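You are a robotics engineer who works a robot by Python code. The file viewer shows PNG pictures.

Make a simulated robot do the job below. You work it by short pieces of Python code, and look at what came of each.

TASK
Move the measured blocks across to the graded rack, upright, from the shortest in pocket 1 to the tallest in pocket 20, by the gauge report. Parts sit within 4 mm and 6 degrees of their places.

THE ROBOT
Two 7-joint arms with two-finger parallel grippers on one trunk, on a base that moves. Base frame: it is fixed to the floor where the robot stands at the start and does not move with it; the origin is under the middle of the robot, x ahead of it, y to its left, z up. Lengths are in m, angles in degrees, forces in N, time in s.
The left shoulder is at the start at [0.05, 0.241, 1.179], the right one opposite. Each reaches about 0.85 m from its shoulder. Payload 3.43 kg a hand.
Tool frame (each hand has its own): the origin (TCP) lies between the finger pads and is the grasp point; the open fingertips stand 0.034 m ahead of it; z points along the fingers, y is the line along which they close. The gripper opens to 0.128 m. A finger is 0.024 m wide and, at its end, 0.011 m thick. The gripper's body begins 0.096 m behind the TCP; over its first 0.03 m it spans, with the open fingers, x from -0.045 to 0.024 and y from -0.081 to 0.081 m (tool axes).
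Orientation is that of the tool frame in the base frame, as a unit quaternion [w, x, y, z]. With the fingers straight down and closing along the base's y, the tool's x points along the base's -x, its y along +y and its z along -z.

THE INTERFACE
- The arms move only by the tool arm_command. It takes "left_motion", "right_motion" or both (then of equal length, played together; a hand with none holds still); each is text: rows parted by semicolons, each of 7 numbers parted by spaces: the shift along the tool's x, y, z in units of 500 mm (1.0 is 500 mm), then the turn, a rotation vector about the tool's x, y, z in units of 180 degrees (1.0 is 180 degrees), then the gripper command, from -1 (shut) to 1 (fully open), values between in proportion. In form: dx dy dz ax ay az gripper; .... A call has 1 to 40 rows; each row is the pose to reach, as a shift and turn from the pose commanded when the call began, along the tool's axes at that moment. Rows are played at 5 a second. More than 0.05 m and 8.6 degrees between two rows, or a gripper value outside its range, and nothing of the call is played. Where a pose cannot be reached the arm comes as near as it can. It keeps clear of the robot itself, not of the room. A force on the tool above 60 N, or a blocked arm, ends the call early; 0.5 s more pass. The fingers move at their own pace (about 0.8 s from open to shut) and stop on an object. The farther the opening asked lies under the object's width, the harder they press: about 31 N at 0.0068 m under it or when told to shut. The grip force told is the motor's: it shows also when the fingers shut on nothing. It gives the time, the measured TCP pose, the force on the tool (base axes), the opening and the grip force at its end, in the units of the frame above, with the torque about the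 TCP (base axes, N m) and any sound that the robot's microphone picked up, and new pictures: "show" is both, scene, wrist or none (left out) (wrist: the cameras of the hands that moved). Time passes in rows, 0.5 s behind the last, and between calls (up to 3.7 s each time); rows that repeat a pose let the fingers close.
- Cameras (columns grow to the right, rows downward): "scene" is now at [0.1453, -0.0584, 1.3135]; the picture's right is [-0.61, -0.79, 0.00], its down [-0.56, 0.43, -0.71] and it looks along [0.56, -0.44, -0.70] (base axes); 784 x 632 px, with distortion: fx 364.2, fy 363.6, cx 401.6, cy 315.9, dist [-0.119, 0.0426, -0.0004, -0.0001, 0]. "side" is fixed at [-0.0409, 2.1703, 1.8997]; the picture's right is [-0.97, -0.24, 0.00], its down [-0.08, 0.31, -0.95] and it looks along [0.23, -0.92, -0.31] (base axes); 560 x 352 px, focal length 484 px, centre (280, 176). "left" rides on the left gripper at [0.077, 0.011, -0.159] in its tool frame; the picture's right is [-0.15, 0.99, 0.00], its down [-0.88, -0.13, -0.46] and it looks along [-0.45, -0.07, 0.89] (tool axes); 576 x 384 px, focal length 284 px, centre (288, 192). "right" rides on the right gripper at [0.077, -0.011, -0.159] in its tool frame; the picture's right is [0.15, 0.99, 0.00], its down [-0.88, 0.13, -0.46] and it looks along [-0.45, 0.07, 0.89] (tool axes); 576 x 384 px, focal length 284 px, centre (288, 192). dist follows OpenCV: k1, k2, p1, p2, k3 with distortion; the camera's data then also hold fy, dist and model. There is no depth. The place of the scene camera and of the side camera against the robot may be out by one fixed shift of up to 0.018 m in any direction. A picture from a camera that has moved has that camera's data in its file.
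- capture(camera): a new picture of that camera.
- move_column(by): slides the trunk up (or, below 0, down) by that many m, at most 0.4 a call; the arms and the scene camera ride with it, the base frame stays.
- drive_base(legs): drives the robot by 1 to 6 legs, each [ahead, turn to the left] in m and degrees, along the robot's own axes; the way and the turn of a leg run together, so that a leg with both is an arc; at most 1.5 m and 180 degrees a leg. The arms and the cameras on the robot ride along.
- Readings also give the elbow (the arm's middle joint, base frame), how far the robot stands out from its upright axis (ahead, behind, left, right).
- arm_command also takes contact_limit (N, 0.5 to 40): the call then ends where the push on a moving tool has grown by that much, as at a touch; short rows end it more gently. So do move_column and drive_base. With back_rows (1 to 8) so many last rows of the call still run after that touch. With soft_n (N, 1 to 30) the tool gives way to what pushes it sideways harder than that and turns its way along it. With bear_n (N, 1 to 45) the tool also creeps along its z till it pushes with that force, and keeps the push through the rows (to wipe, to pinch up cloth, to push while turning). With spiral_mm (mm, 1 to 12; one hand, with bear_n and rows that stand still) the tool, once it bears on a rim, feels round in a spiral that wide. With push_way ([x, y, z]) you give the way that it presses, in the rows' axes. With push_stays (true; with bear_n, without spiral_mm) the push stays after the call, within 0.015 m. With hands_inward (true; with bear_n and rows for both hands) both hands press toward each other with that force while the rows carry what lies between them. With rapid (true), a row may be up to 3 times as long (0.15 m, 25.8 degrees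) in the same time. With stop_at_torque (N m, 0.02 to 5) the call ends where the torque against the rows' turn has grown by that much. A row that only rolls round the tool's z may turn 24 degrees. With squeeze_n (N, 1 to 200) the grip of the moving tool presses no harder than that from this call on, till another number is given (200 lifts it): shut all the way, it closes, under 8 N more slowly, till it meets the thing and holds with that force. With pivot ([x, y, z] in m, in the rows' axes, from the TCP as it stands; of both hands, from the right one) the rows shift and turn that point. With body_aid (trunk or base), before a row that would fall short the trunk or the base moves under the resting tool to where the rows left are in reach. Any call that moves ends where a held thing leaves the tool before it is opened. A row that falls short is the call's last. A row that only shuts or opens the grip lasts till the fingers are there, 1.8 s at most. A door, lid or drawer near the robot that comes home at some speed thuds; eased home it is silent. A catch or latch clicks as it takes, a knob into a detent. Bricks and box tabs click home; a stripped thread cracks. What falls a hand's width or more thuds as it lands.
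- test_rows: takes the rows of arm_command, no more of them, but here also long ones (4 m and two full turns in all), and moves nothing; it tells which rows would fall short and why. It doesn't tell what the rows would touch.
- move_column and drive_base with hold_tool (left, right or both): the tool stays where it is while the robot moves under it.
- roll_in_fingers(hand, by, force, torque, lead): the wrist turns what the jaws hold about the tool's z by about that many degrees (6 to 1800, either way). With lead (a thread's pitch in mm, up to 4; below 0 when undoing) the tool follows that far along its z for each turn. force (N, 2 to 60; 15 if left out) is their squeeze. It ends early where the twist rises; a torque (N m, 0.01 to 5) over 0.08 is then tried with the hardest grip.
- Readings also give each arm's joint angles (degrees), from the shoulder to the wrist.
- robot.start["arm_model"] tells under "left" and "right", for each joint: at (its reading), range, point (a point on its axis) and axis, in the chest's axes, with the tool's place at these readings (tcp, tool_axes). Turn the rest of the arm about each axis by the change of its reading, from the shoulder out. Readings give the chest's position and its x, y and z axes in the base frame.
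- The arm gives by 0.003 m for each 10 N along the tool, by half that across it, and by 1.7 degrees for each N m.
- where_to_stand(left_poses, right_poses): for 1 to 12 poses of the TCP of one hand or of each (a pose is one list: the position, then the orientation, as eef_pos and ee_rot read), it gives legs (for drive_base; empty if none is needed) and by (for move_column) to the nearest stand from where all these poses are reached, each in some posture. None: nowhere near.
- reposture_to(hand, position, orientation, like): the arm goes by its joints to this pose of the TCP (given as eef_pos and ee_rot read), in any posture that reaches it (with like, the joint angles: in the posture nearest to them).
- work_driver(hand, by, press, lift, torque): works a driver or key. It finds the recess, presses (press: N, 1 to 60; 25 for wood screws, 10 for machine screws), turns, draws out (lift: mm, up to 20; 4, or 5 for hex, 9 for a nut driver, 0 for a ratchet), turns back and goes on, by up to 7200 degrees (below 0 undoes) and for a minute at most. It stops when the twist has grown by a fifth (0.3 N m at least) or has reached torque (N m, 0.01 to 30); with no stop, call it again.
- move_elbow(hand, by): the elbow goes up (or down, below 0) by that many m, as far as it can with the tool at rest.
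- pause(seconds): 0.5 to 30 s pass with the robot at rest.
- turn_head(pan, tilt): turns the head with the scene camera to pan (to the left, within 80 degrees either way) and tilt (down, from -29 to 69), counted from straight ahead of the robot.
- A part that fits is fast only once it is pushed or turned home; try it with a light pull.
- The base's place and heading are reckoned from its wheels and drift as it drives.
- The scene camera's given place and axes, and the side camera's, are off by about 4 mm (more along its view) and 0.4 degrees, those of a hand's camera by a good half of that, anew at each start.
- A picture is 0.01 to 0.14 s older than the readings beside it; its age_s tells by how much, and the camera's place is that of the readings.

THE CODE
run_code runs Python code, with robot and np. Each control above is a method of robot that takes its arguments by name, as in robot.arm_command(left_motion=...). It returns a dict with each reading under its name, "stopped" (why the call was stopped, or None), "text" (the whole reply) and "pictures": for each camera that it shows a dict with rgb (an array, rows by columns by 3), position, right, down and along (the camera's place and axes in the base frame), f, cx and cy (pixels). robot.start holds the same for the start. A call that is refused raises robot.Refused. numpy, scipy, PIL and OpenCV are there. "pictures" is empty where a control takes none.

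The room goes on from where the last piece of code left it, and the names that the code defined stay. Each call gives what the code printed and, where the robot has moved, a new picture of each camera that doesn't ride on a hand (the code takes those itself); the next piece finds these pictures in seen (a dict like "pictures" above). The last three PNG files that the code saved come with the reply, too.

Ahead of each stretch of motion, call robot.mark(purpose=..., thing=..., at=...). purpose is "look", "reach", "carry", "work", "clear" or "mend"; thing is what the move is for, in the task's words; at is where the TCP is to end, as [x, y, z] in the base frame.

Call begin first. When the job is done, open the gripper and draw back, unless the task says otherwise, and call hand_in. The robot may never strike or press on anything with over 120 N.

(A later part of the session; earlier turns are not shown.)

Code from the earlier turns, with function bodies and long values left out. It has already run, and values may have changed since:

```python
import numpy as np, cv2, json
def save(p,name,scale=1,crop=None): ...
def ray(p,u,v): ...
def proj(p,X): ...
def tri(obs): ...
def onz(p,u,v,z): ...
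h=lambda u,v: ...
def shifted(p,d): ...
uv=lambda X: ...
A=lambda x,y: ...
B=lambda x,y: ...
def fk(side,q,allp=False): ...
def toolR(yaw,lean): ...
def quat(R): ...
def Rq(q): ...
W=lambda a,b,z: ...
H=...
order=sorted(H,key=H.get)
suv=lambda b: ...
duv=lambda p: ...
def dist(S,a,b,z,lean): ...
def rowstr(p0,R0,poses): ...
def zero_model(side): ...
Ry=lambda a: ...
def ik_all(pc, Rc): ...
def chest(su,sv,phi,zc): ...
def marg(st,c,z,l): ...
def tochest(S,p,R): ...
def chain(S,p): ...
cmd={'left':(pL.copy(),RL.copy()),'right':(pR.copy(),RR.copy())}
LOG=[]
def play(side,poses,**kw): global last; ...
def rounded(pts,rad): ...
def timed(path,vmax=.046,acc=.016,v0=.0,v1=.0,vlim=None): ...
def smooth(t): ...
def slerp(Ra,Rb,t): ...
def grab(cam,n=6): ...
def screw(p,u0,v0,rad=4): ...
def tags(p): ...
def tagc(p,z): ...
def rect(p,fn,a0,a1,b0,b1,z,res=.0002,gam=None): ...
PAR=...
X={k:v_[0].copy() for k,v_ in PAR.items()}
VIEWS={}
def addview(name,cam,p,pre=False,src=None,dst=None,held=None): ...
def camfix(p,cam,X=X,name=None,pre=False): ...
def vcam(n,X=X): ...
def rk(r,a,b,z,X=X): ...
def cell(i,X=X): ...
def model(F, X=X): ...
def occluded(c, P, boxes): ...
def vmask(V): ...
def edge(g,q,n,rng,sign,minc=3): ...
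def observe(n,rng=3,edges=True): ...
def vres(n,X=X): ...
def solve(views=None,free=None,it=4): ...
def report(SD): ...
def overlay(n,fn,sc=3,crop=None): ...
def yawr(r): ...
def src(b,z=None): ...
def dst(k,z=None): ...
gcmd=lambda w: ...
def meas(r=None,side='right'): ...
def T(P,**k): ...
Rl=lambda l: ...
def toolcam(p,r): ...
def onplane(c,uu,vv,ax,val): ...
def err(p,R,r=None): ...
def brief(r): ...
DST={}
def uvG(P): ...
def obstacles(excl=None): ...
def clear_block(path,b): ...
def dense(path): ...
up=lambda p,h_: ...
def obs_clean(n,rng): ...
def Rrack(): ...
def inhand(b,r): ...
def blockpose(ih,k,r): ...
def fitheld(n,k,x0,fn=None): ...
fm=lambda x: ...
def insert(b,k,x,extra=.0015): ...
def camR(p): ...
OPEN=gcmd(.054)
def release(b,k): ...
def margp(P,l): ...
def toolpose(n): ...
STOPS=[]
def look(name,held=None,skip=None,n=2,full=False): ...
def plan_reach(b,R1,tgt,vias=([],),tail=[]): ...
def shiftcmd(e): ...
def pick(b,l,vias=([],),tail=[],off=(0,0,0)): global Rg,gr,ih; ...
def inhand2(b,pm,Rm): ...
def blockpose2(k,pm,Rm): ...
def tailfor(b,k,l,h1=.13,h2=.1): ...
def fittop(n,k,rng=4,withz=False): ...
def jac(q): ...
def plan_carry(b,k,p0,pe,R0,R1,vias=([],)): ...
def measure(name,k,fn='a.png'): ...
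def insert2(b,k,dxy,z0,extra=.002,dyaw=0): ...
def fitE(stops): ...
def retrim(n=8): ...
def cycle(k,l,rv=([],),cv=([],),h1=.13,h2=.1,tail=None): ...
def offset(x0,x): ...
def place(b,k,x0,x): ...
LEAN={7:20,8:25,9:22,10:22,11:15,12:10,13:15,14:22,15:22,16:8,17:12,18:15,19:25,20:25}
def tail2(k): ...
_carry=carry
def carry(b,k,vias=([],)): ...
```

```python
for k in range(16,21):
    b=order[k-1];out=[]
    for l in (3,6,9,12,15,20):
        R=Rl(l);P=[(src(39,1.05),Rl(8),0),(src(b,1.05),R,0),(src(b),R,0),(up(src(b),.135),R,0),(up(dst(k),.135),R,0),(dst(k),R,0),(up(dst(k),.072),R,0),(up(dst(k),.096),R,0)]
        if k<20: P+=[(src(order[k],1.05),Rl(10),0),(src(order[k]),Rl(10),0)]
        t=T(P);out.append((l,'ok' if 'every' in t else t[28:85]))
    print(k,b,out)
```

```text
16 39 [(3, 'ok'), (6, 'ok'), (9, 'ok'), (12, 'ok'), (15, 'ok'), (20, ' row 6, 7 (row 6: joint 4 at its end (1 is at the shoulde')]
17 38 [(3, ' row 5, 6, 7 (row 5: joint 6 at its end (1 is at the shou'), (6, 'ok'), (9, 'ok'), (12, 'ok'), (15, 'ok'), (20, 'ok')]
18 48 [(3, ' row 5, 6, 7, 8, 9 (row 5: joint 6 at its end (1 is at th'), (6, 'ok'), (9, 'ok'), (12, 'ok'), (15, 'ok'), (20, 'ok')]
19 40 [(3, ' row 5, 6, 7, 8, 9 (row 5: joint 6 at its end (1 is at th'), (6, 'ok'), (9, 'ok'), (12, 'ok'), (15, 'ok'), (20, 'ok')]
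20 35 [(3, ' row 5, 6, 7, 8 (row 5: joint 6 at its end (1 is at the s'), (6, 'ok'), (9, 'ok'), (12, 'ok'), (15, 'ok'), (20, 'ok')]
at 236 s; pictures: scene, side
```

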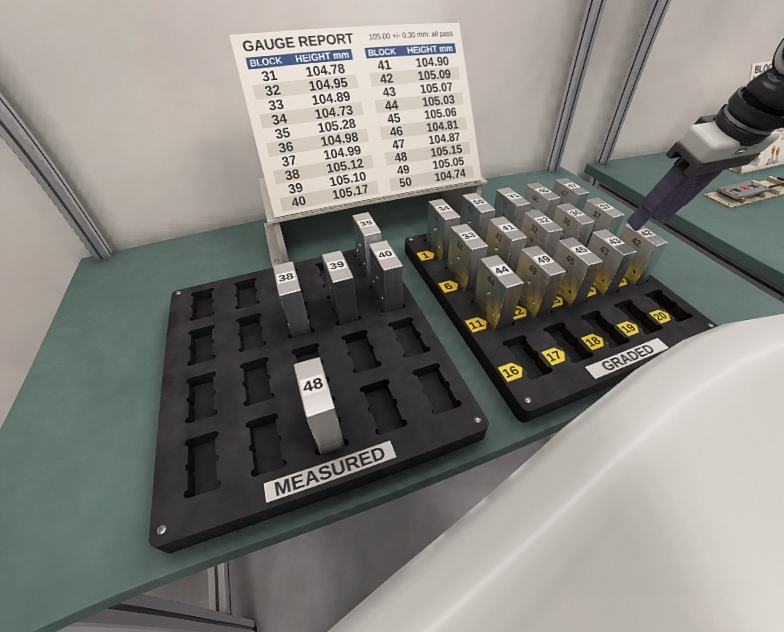

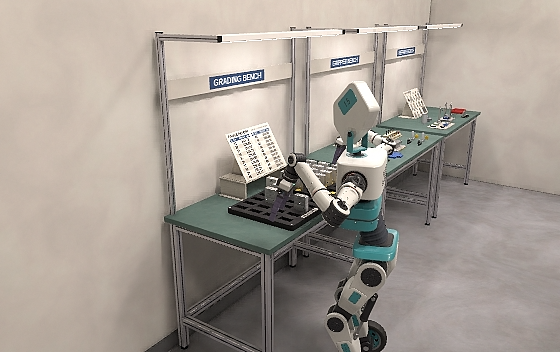

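```python
LEAN.update({16:9,17:13,18:13,19:18,20:20})
for k in (16,17):
    ok=cycle(k,LEAN[k],tail=tail2(k));print(ok)
    if not ok or min(r_['right_elbow'][2] for r_ in LOG[-4:])<1.08: break
```

```text
=== block 39 pocket 16
trim pos mm [ 0.21  0.07 -0.34] rot deg [ 0.   -0.2   0.07]
t 241.2 stopped None F [-0.7, 0.7, 0.1] T [0.01, 0.08, 0.03] w 0.0298 f 31.0 elbow [0.3188, -0.5377, 1.1552] q [86.1, 43.3, -81.9, 91.8, 79.1, -91.6, 64.3]
g39 true-cmd pos mm [ 0.98  0.49 -2.14] rot deg [-0.05 -0.1   0.02] | read-cmd [ 1.1  0.4 -2.3] | nobs 81 0.12
carry h 0.13 0.14 rows 18
t 245.1 stopped None F [0.6, -0.3, -5.9] T [-0.02, -0.02, 0.02] w 0.0298 f 30.9 elbow [0.0301, -0.627, 1.1683] q [94.4, 102.0, -82.7, 138.9, 90.9, -93.0, 53.4]
h39 true-cmd pos mm [0.18 0.46 1.29] rot deg [-0.04 -0.03  0.02] | read-cmd [-1.   0.9  2.4] | nobs 121 0.12
  kin pos mm [ 0.23  1.   27.16] rot deg [-0.04  0.07  0.01]
  vis pos mm [ 0.25  0.49 26.62] rot deg [0.05 0.17 0.08] 47 0.14
  now [0.09 0.46] pred [0.01 0.26]
t 247.0 stopped None F [-0.5, 0.4, -2.0] T [-0.03, -0.09, 0.01] w 0.0298 f 30.4 elbow [0.0263, -0.6251, 1.1707] q [90.8, 102.8, -86.3, 139.5, 86.0, -87.7, 53.3]
i39 true-cmd pos mm [0.79 0.16 3.17] rot deg [-0.05 -0.05  0.02] | read-cmd [0.5 0.8 3. ] | nobs 97 0.11
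  in pos mm [ 0.86  0.42 -0.07] rot deg [-0.05  0.05  0.01]
t 249.4 stopped None F [0.0, 0.3, -0.4] T [0.01, 0.01, 0.0] w 0.0540 f 0.0 elbow [0.0368, -0.6269, 1.1708] q [96.3, 99.9, -74.4, 136.2, 97.9, -100.4, 53.2]
c39 true-cmd pos mm [ 1.49 -1.29  1.57] rot deg [0.   0.02 0.08] | read-cmd [ 1.4 -0.2  2.1] | nobs 141 0.12
  placed 39 16 (array([ 1.25, -0.28,  0.24, -0.  ]), 20)
True
=== block 38 pocket 17
trim pos mm [ 0.49 -0.01  0.18] rot deg [-0.02 -0.03 -0.01]
t 253.6 stopped None F [0.3, 0.5, 0.2] T [0.01, 0.01, -0.02] w 0.0299 f 30.8 elbow [0.3564, -0.4874, 1.161] q [88.8, 32.3, -85.0, 87.8, 76.7, -90.2, 71.6]
g38 true-cmd pos mm [ 0.29  0.25 -1.08] rot deg [0.09 0.24 0.04] | read-cmd [ 0.7  1.2 -1.2] | nobs 101 0.13
carry h 0.14 0.13 rows 21
t 258.4 stopped None F [0.0, 1.0, -6.1] T [0.03, 0.02, 0.02] w 0.0299 f 31.0 elbow [-0.0425, -0.5998, 1.1423] q [100.9, 116.7, -87.6, 134.6, 87.9, -91.4, 34.1]
h38 true-cmd pos mm [ 0.94 -1.23  0.03] rot deg [0.13 0.32 0.07] | read-cmd [ 0.3 -1.6 -0.2] | nobs 100 0.14
  kin pos mm [ 0.47 -0.44 25.37] rot deg [0.13 0.07 0.06]
  vis pos mm [ 0.67 -0.97 24.68] rot deg [0.09 0.33 0.08] 48 0.31
  now [ 0.37 -0.99] pred [-0.05 -0.44]
t 260.5 stopped None F [0.7, 2.3, 1.0] T [0.07, 0.16, -0.03] w 0.0299 f 31.1 elbow [-0.0472, -0.5966, 1.1448] q [101.4, 117.7, -94.9, 135.5, 82.9, -86.8, 34.4]
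i38 true-cmd pos mm [0.82 0.39 2.33] rot deg [0.19 0.28 0.08] | read-cmd [0.4 0.2 2. ] | nobs 73 0.14
  in pos mm [ 0.47  1.7  -0.29] rot deg [0.19 0.03 0.08]
t 262.7 stopped None F [-1.1, -0.4, 0.9] T [0.04, -0.01, 0.01] w 0.0537 f 0.1 elbow [-0.0259, -0.6055, 1.1453] q [105.8, 113.6, -81.9, 132.8, 93.3, -100.3, 35.3]
c38 true-cmd pos mm [ 0.78 -0.12  1.86] rot deg [0.18 0.23 0.07] | read-cmd [-0.3 -0.9  2.4] | nobs 135 0.17
  placed 38 17 (array([ 0.8 ,  0.71,  0.04, -0.  ]), 22)
True
at 263 s; pictures: scene, side, p16.png, a.png, p17.png
```

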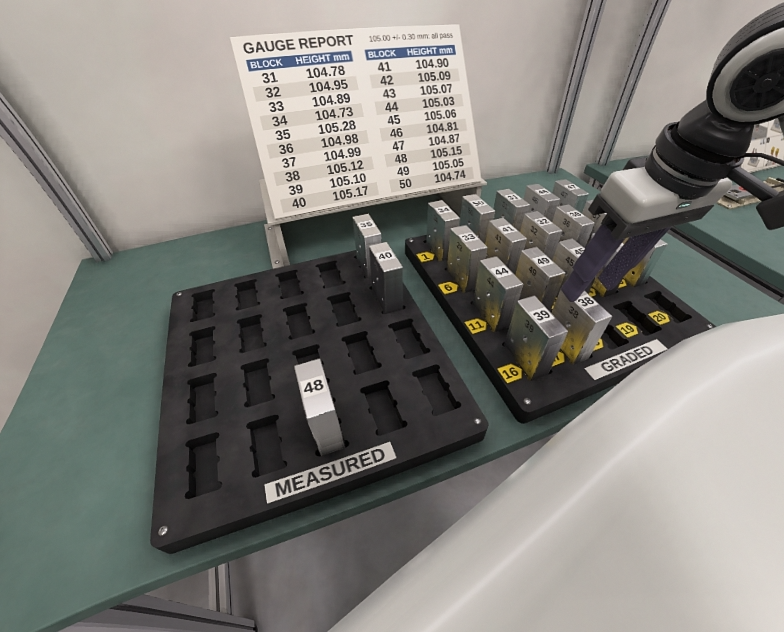

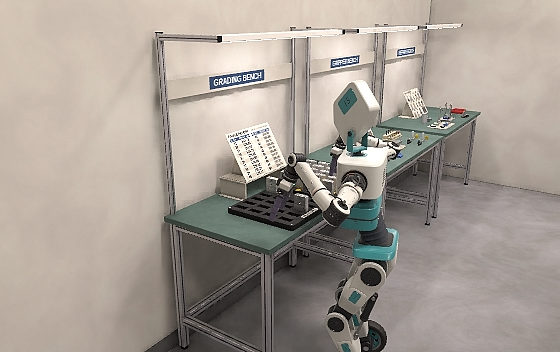

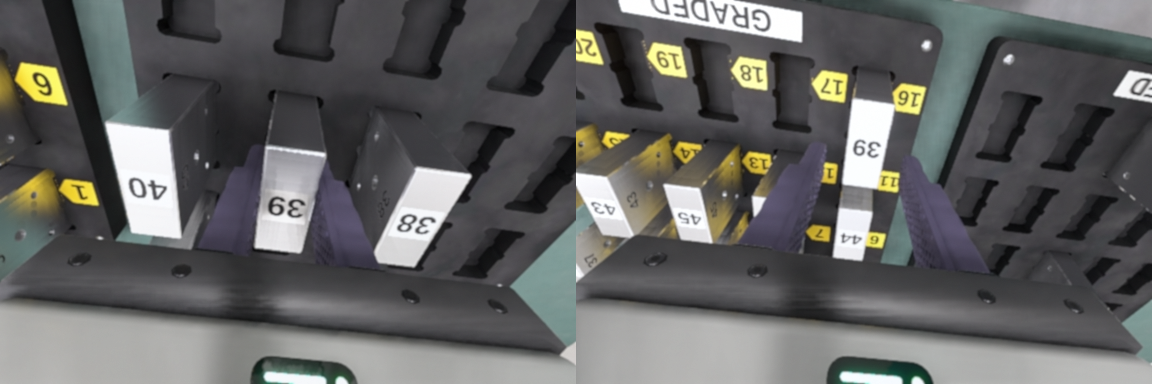

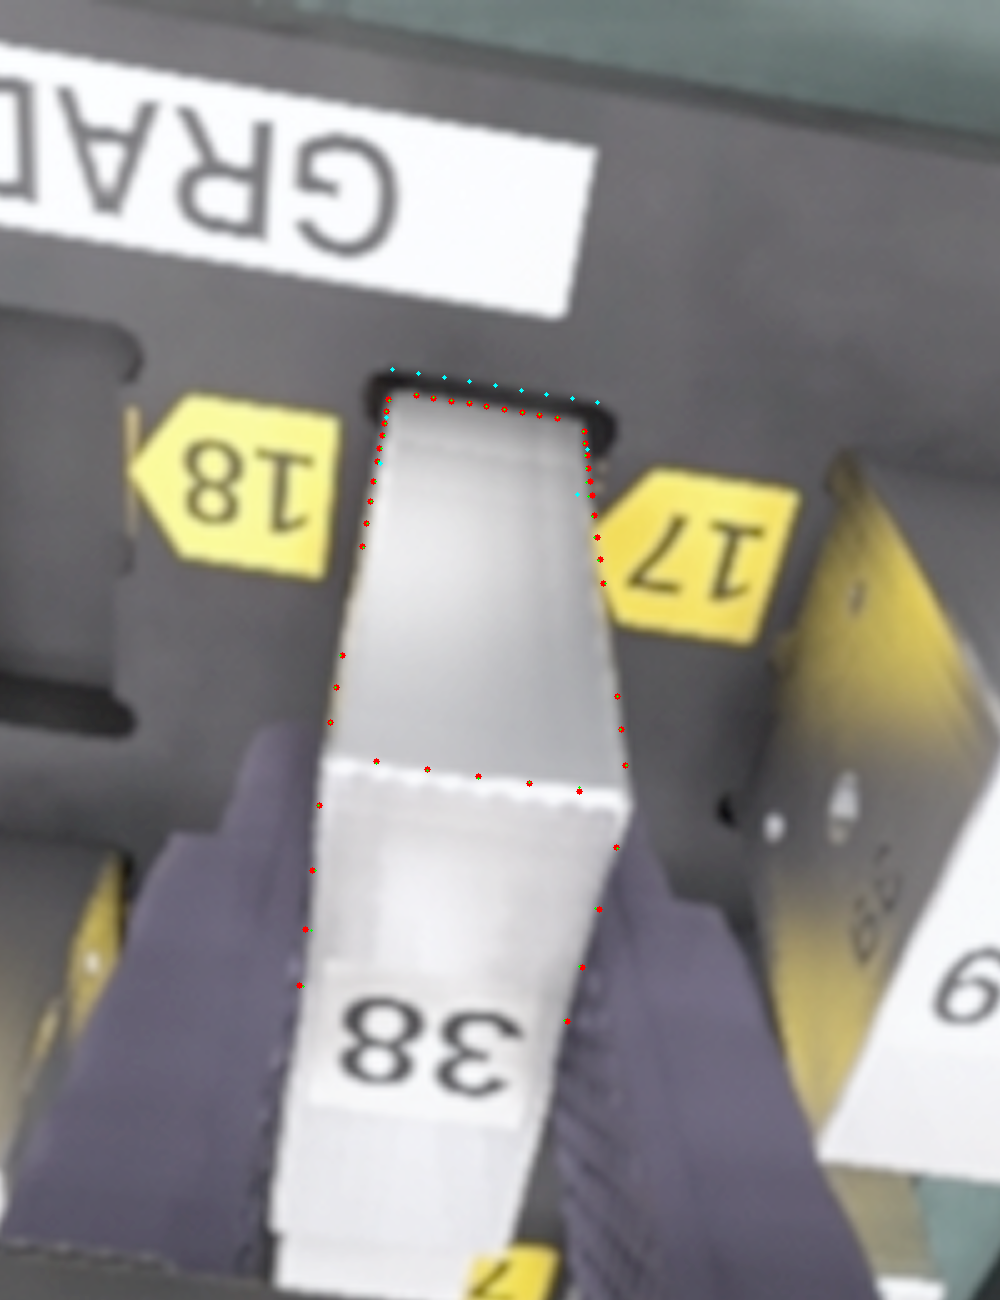

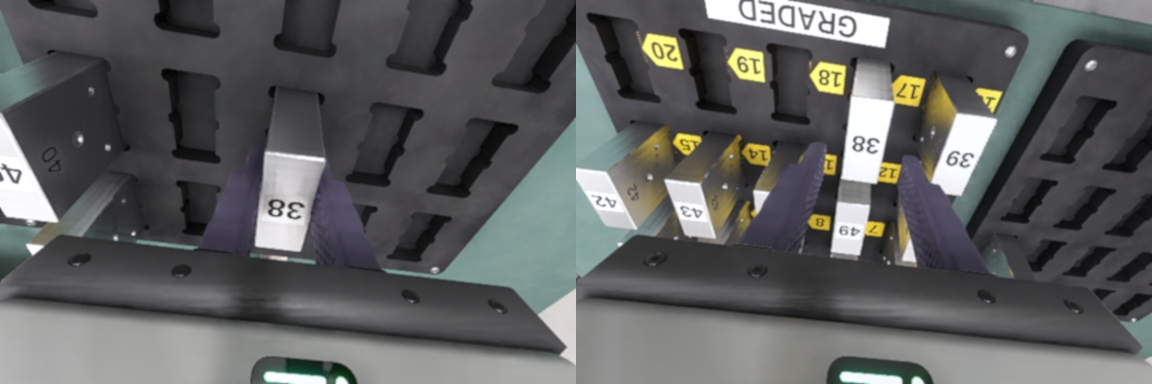

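```python
via=((src(50)+src(45)+dst(16)+dst(11))/4)[:2]
ok=cycle(18,LEAN[18],rv=([via],),cv=([via],),tail=tail2(18));print(ok)
```

```text
=== block 48 pocket 18
trim pos mm [ 0.75 -0.18  0.23] rot deg [0.04 0.15 0.06]
t 267.1 stopped None F [0.2, 2.4, -0.2] T [0.1, -0.05, 0.03] w 0.0297 f 31.0 elbow [0.3489, -0.5016, 1.1902] q [94.8, 34.5, -92.0, 128.1, 81.2, -92.4, 110.1]
g48 true-cmd pos mm [-1.27 -1.46  0.02] rot deg [ 0.3  -0.03 -0.02] | read-cmd [-0.6 -1.7 -0. ] | nobs 96 0.13
carry h 0.11 0.14 rows 21
t 272.2 stopped None F [0.6, -0.3, -5.2] T [0.0, 0.03, -0.02] w 0.0297 f 31.2 elbow [-0.0783, -0.5808, 1.1655] q [92.5, 124.0, -83.2, 124.8, 90.0, -85.7, 17.7]
h48 true-cmd pos mm [-0.38 -1.75 -0.12] rot deg [ 0.04  0.04 -0.15] | read-cmd [-0.7 -0.9 -0.2] | nobs 58 0.14
  kin pos mm [-0.44 -1.1  24.68] rot deg [ 0.04  0.08 -0.15]
  vis pos mm [-0.1  -1.56 24.11] rot deg [-0.01  0.29 -0.07] 48 0.2
  now [-0.51 -1.6 ] pred [-0.34 -0.81]
t 274.1 stopped None F [0.5, -0.6, 0.8] T [0.04, 0.07, -0.01] w 0.0297 f 30.9 elbow [-0.0828, -0.5785, 1.168] q [91.2, 124.4, -87.8, 125.6, 87.2, -80.6, 18.2]
i48 true-cmd pos mm [-0.37 -0.06  2.5 ] rot deg [ 0.   -0.01 -0.26] | read-cmd [-0.4 -2.2  2.5] | nobs 34 0.11
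  in pos mm [-0.01  1.35 -0.04] rot deg [ 0.    0.02 -0.27]
t 277.2 stopped None F [-0.1, -0.7, -0.3] T [0.01, -0.02, -0.01] w 0.0539 f 0.0 elbow [-0.0712, -0.5856, 1.172] q [92.4, 121.8, -73.9, 123.1, 94.9, -93.5, 18.5]
c48 true-cmd pos mm [-0.5   0.64  0.47] rot deg [ 0.03  0.05 -0.15] | read-cmd [ 0.2 -0.1 -0.1] | nobs 78 0.17
  placed 48 18 (array([ 0.39,  1.11,  0.  , -0.  ]), 22)
True
at 277 s; pictures: scene, side, a.png, p18.png
```

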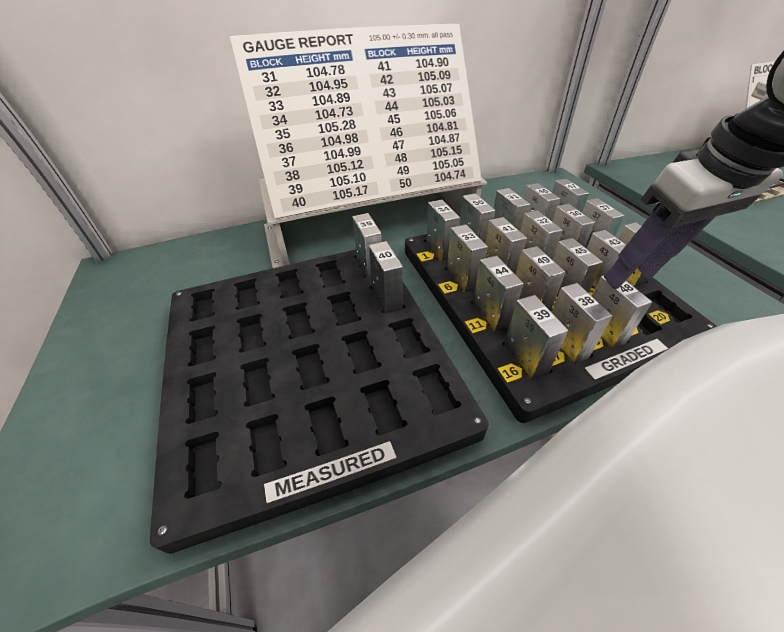

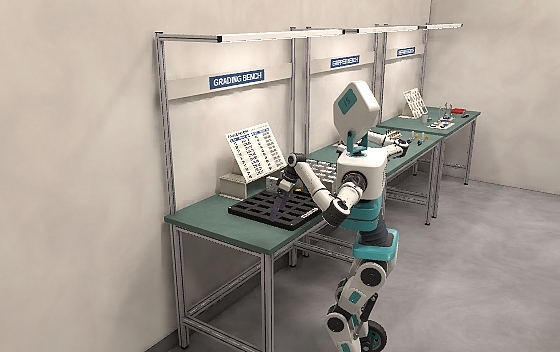

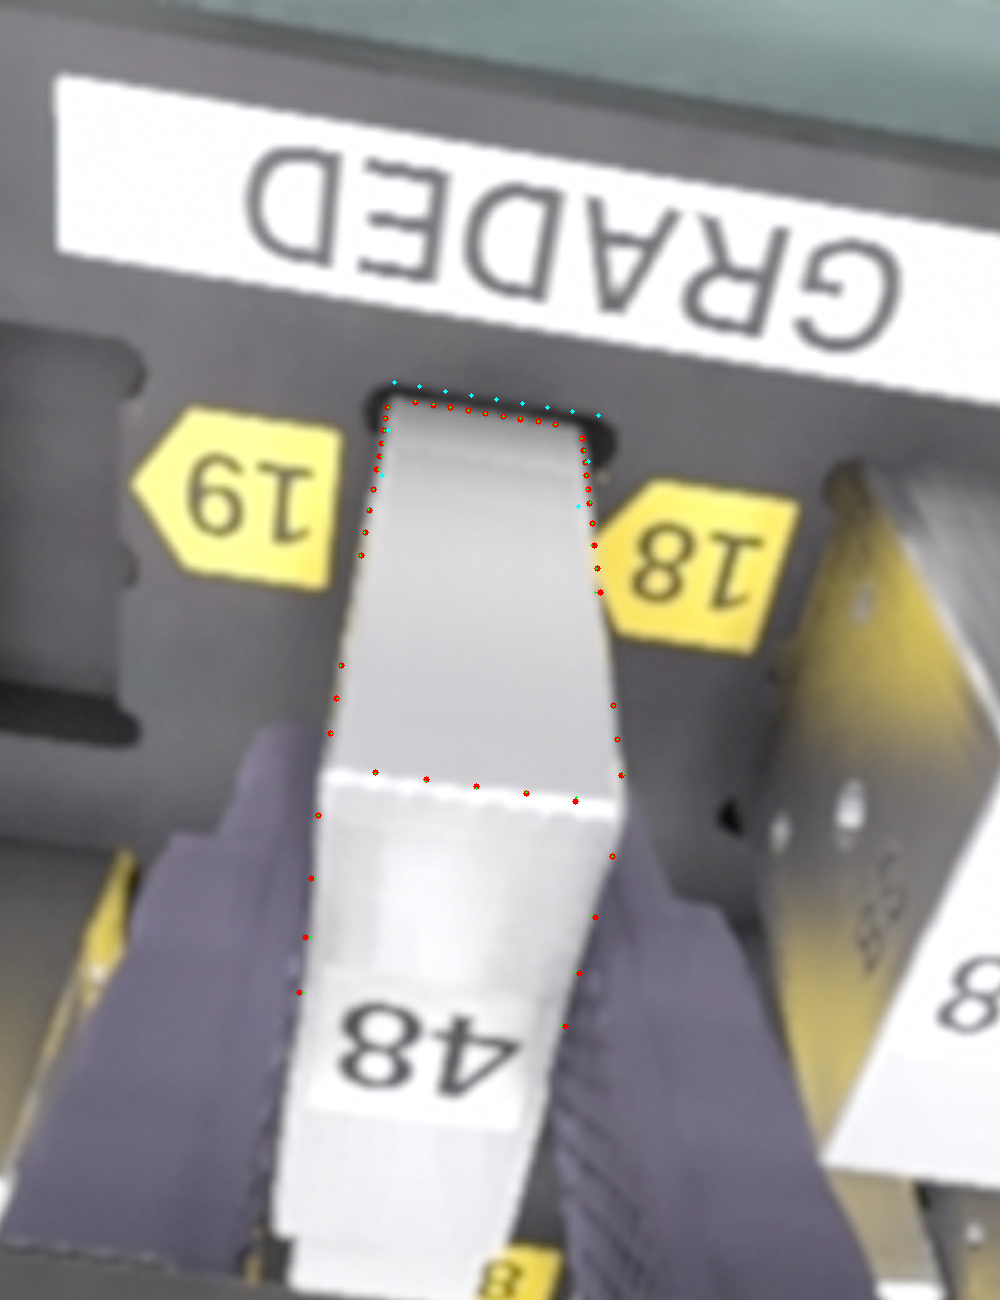

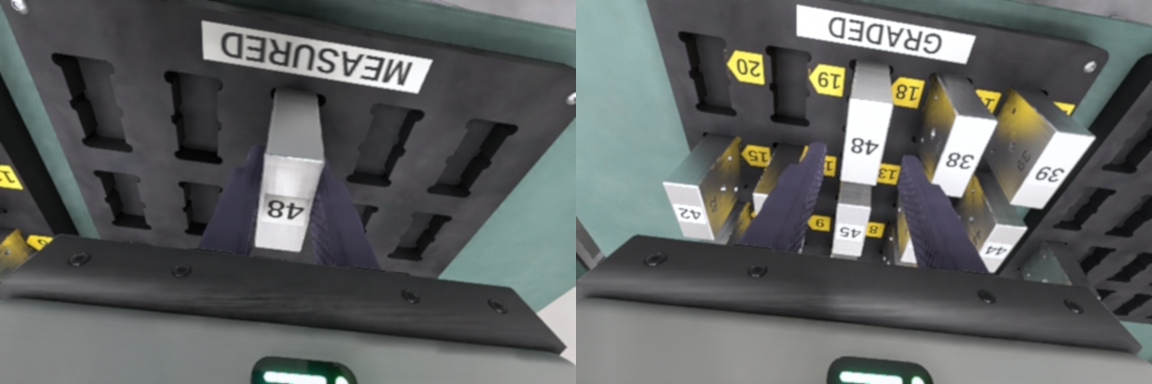

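```python
LEAN.update({19:14,20:15})
for k in (19,20):
    ok=cycle(k,LEAN[k],tail=tail2(k));print(ok)
    if not ok or min(r_['right_elbow'][2] for r_ in LOG[-4:])<1.08: break
```

```text
=== block 40 pocket 19
trim pos mm [-0.27 -0.41 -0.06] rot deg [ 0.08  0.07 -0.04]
t 281.5 stopped None F [-0.7, 1.1, 1.1] T [0.07, -0.08, 0.07] w 0.0297 f 31.2 elbow [0.2616, -0.5833, 1.1432] q [78.8, 56.8, -73.8, 102.3, 73.1, -91.1, 60.2]
g40 true-cmd pos mm [-0.35 -0.34 -0.31] rot deg [-0.06 -0.2  -0.17] | read-cmd [-0.   0.4 -0.2] | nobs 105 0.13
carry h 0.14 0.13 rows 21
t 286.8 stopped None F [-0.2, -0.3, -5.9] T [0.03, 0.0, -0.01] w 0.0297 f 31.3 elbow [-0.0892, -0.5714, 1.1773] q [89.4, 126.4, -82.1, 112.5, 92.2, -82.6, 3.2]
h40 true-cmd pos mm [-0.26  0.26  0.07] rot deg [-0.2  -0.14 -0.15] | read-cmd [-0.5  0.   0.2] | nobs 22 0.07
  kin pos mm [-0.05  0.56 25.03] rot deg [-0.2   0.06 -0.16]
  vis pos mm [ 0.54 -0.18 24.17] rot deg [-0.39  0.21 -0.12] 48 0.18
  now [-0.07 -0.14] pred [ 0.04 -0.25]
t 288.8 stopped None F [0.0, -1.4, -0.3] T [0.02, 0.07, -0.03] w 0.0297 f 30.9 elbow [-0.0929, -0.5718, 1.1729] q [88.9, 126.8, -86.7, 113.0, 90.5, -77.9, 3.2]
i40 true-cmd pos mm [0.11 0.25 2.71] rot deg [-0.26 -0.18 -0.11] | read-cmd [-1.   1.5  2.8] | nobs 19 0.07
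  in pos mm [0.34 0.72 0.07] rot deg [-0.26  0.02 -0.12]
t 291.9 stopped None F [0.3, 0.6, 0.5] T [-0.01, 0.02, -0.01] w 0.0538 f 0.1 elbow [-0.0825, -0.5771, 1.1786] q [88.4, 124.8, -73.2, 110.5, 95.5, -90.0, 3.4]
c40 true-cmd pos mm [0.69 0.27 1.9 ] rot deg [-0.08 -0.08 -0.22] | read-cmd [-0.3 -0.7  2.1] | nobs 40 0.16
  placed 40 19 (array([ 0.83,  0.36,  0.03, -0.  ]), 22)
True
=== block 35 pocket 20
trim pos mm [-0.43  0.    0.46] rot deg [-0.08 -0.1  -0.08]
t 296.6 stopped None F [-0.1, -1.3, -0.5] T [-0.05, 0.05, 0.01] w 0.0297 f 31.2 elbow [0.3135, -0.542, 1.1354] q [79.8, 44.4, -70.1, 74.4, 69.1, -89.5, 43.7]
g35 true-cmd pos mm [1.13 0.74 0.98] rot deg [ 0.02  0.21 -0.09] | read-cmd [0.5 0.2 1.7] | nobs 61 0.1
carry h 0.13 0.14 rows 24
t 302.4 stopped None F [0.6, 0.1, -6.0] T [-0.01, 0.0, 0.0] w 0.0298 f 31.0 elbow [-0.0848, -0.5752, 1.1719] q [90.1, 124.8, -82.2, 96.8, 93.7, -83.2, -11.2]
h35 true-cmd pos mm [0.13 0.69 1.44] rot deg [-0.12 -0.01  0.06] | read-cmd [-0.7 -0.6  1.6] | nobs 5 0.04
  kin pos mm [ 0.15  1.11 26.24] rot deg [-0.12 -0.22  0.05]
  vis pos mm [ 0.37  0.46 25.88] rot deg [-0.16 -0.1   0.15] 48 0.18
  now [0.06 0.48] pred [-0.    0.17]
t 304.4 stopped None F [0.3, 0.0, -1.2] T [0.06, 0.02, -0.02] w 0.0298 f 31.1 elbow [-0.0832, -0.5784, 1.1613] q [92.0, 125.1, -87.6, 97.0, 92.2, -79.6, -11.5]
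i35 true-cmd pos mm [-0.27  0.52  4.09] rot deg [-0.02  0.18 -0.01] | read-cmd [-0.9  0.   3.8] | nobs 5 0.32
  in pos mm [-0.54  0.92  0.77] rot deg [-0.02 -0.02 -0.01]
t 307.3 stopped None F [-0.6, -0.2, -0.2] T [0.03, 0.03, 0.03] w 0.0539 f 0.1 elbow [-0.0797, -0.5805, 1.1764] q [88.9, 123.4, -73.8, 95.2, 94.9, -90.6, -10.8]
c35 true-cmd pos mm [-1.29  1.97  1.48] rot deg [-0.08  0.28  0.01] | read-cmd [-2.1  1.1  3.1] | nobs 2 0.06
  placed 35 20 (array([-0.52,  0.1 ,  0.25, -0.  ]), 22)
True
at 307 s; pictures: scene, side, p19.png, a.png, p20.png
```

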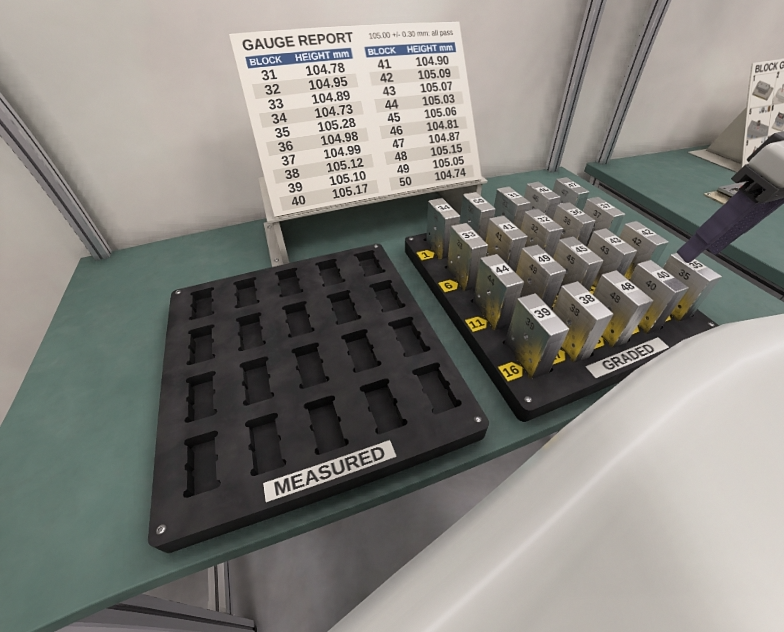

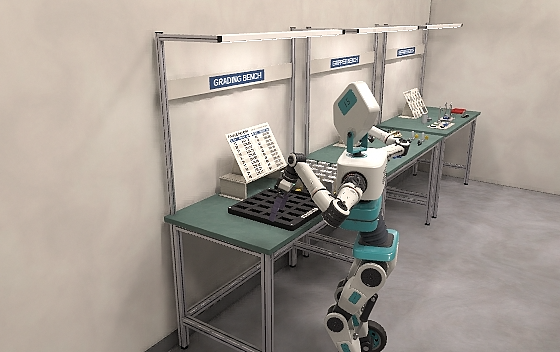

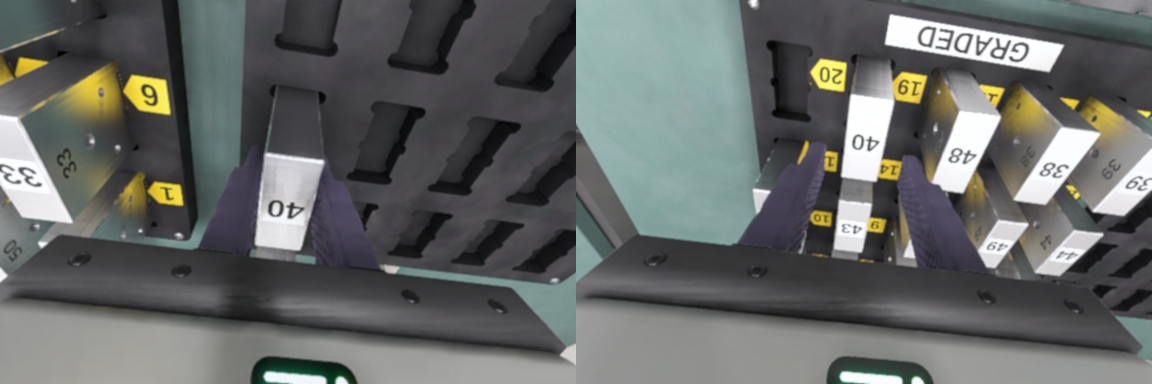

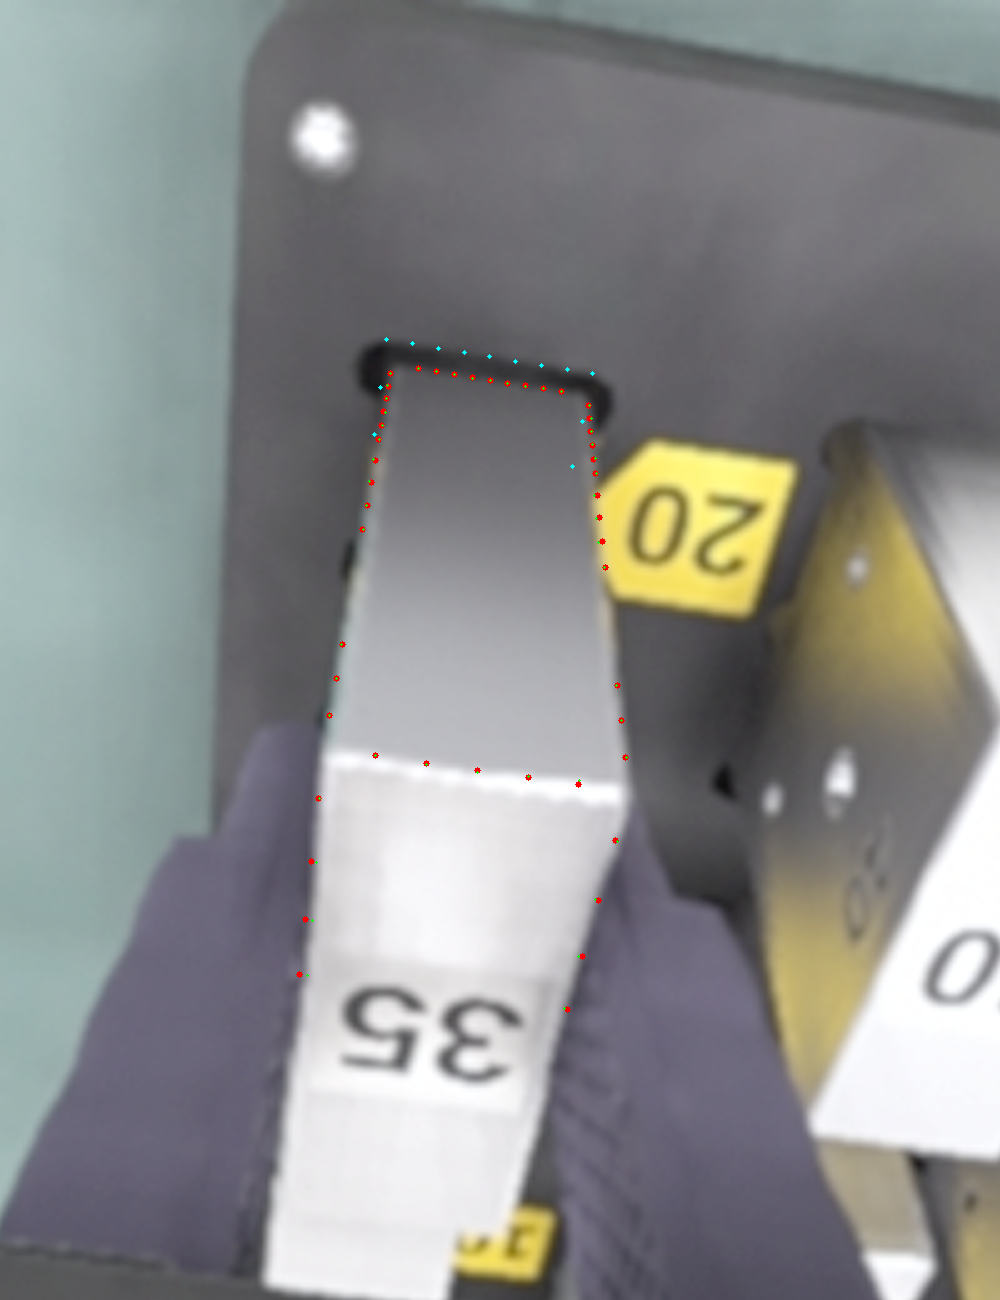

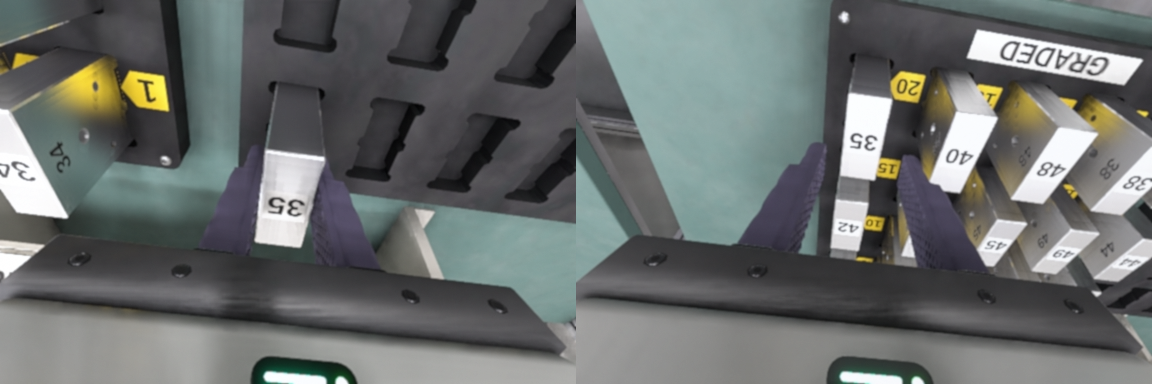

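```python
p0,R0=cmd['right'];pe=p0+Rrack()@np.array([-.01,-.04,.11])
P,sk,L=timed(rounded([p0,up(p0,.06),pe],.04))
poses=[(p,slerp(R0,Rl(25),smooth(s/L)),OPEN+(1-OPEN)*smooth((s-.02)/(L-.02))) for p,s in zip(P,sk)]
t=T(poses);print(t)
if 'every' in t:
    robot.mark(purpose='clear',thing='graded rack',at=pe.tolist())
    r=play('right',poses);print(brief(r))
sf=grab('scene',6);addview('sf','scene',sf,src=set(),dst=set(DST));PAR['vsf'][1][:]=np.r_[[.002]*3,[.003]*3]
for rng in (4,2): observe('sf',rng);solve(['sf'],['vsf'],it=3)
print(len(VIEWS['sf']['obs'][0]),np.median(abs(vres('sf')/VIEWS['sf']['obs'][3])),X['vsf']*1000)
for k in range(1,21): print(k,DST[k],H[DST[k]],fittop('sf',k,rng=2.5))
save(sf,'a.png',5,(400,165,730,425));save(sf,'b.png',5,(225,15,490,225))
save(grab('right',2),'r.png',2)
```

```text
every row is in reach
t 309.0 stopped None F [-0.2, 0.3, -0.6] T [-0.01, 0.02, 0.01] w 0.1260 f 0.1 elbow [-0.0683, -0.5833, 1.1857] q [88.5, 121.2, -54.8, 83.1, 95.6, -100.2, -18.8]
300 0.11160835898457531 [-0.2984 -0.1876  0.3138 -0.4028  0.6447 -0.9702]
1 34 104.73 (array([-1.85, -0.86,  0.74, -0.  ]), 22)
2 50 104.74 (array([-1.29,  0.88,  0.16, -0.  ]), 22)
3 31 104.78 (array([-2.31, -0.3 ,  0.11, -0.  ]), 22)
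4 46 104.81 (array([-2.23,  1.8 , -0.05, -0.  ]), 22)
5 47 104.87 (array([-2.4 ,  1.85, -0.1 , -0.  ]), 22)
6 33 104.89 (array([-0.39,  0.32,  0.27, -0.  ]), 22)
7 41 104.9 (array([-1.07,  0.83, -0.06,  0.  ]), 22)
8 32 104.95 (array([-0.93,  0.95, -0.06,  0.  ]), 22)
9 36 104.98 (array([ 0.66,  0.34, -0.09,  0.  ]), 22)
10 37 104.99 (array([0.87, 0.69, 0.5 , 0.  ]), 22)
11 44 105.03 (array([ 0.1 ,  0.29,  0.03, -0.  ]), 22)
12 49 105.05 (array([-0.09,  0.05,  0.17, -0.  ]), 22)
13 45 105.06 (array([-0.32,  1.36,  0.15, -0.  ]), 22)
14 43 105.07 (array([ 0.44,  1.21,  0.32, -0.  ]), 22)
15 42 105.09 (array([ 1.11, -0.53,  0.25,  0.  ]), 22)
16 39 105.1 (array([ 1.2 , -0.33,  0.17, -0.  ]), 22)
17 38 105.12 (array([ 0.65,  0.6 ,  0.32, -0.  ]), 22)
18 48 105.15 (array([ 0.29,  0.61,  0.22, -0.  ]), 22)
19 40 105.17 (array([ 0.65,  0.01,  0.23, -0.  ]), 22)
20 35 105.28 (array([-0.07, -0.37,  0.41, -0.  ]), 22)
at 309 s; pictures: scene, side, a.png, b.png, r.png
```

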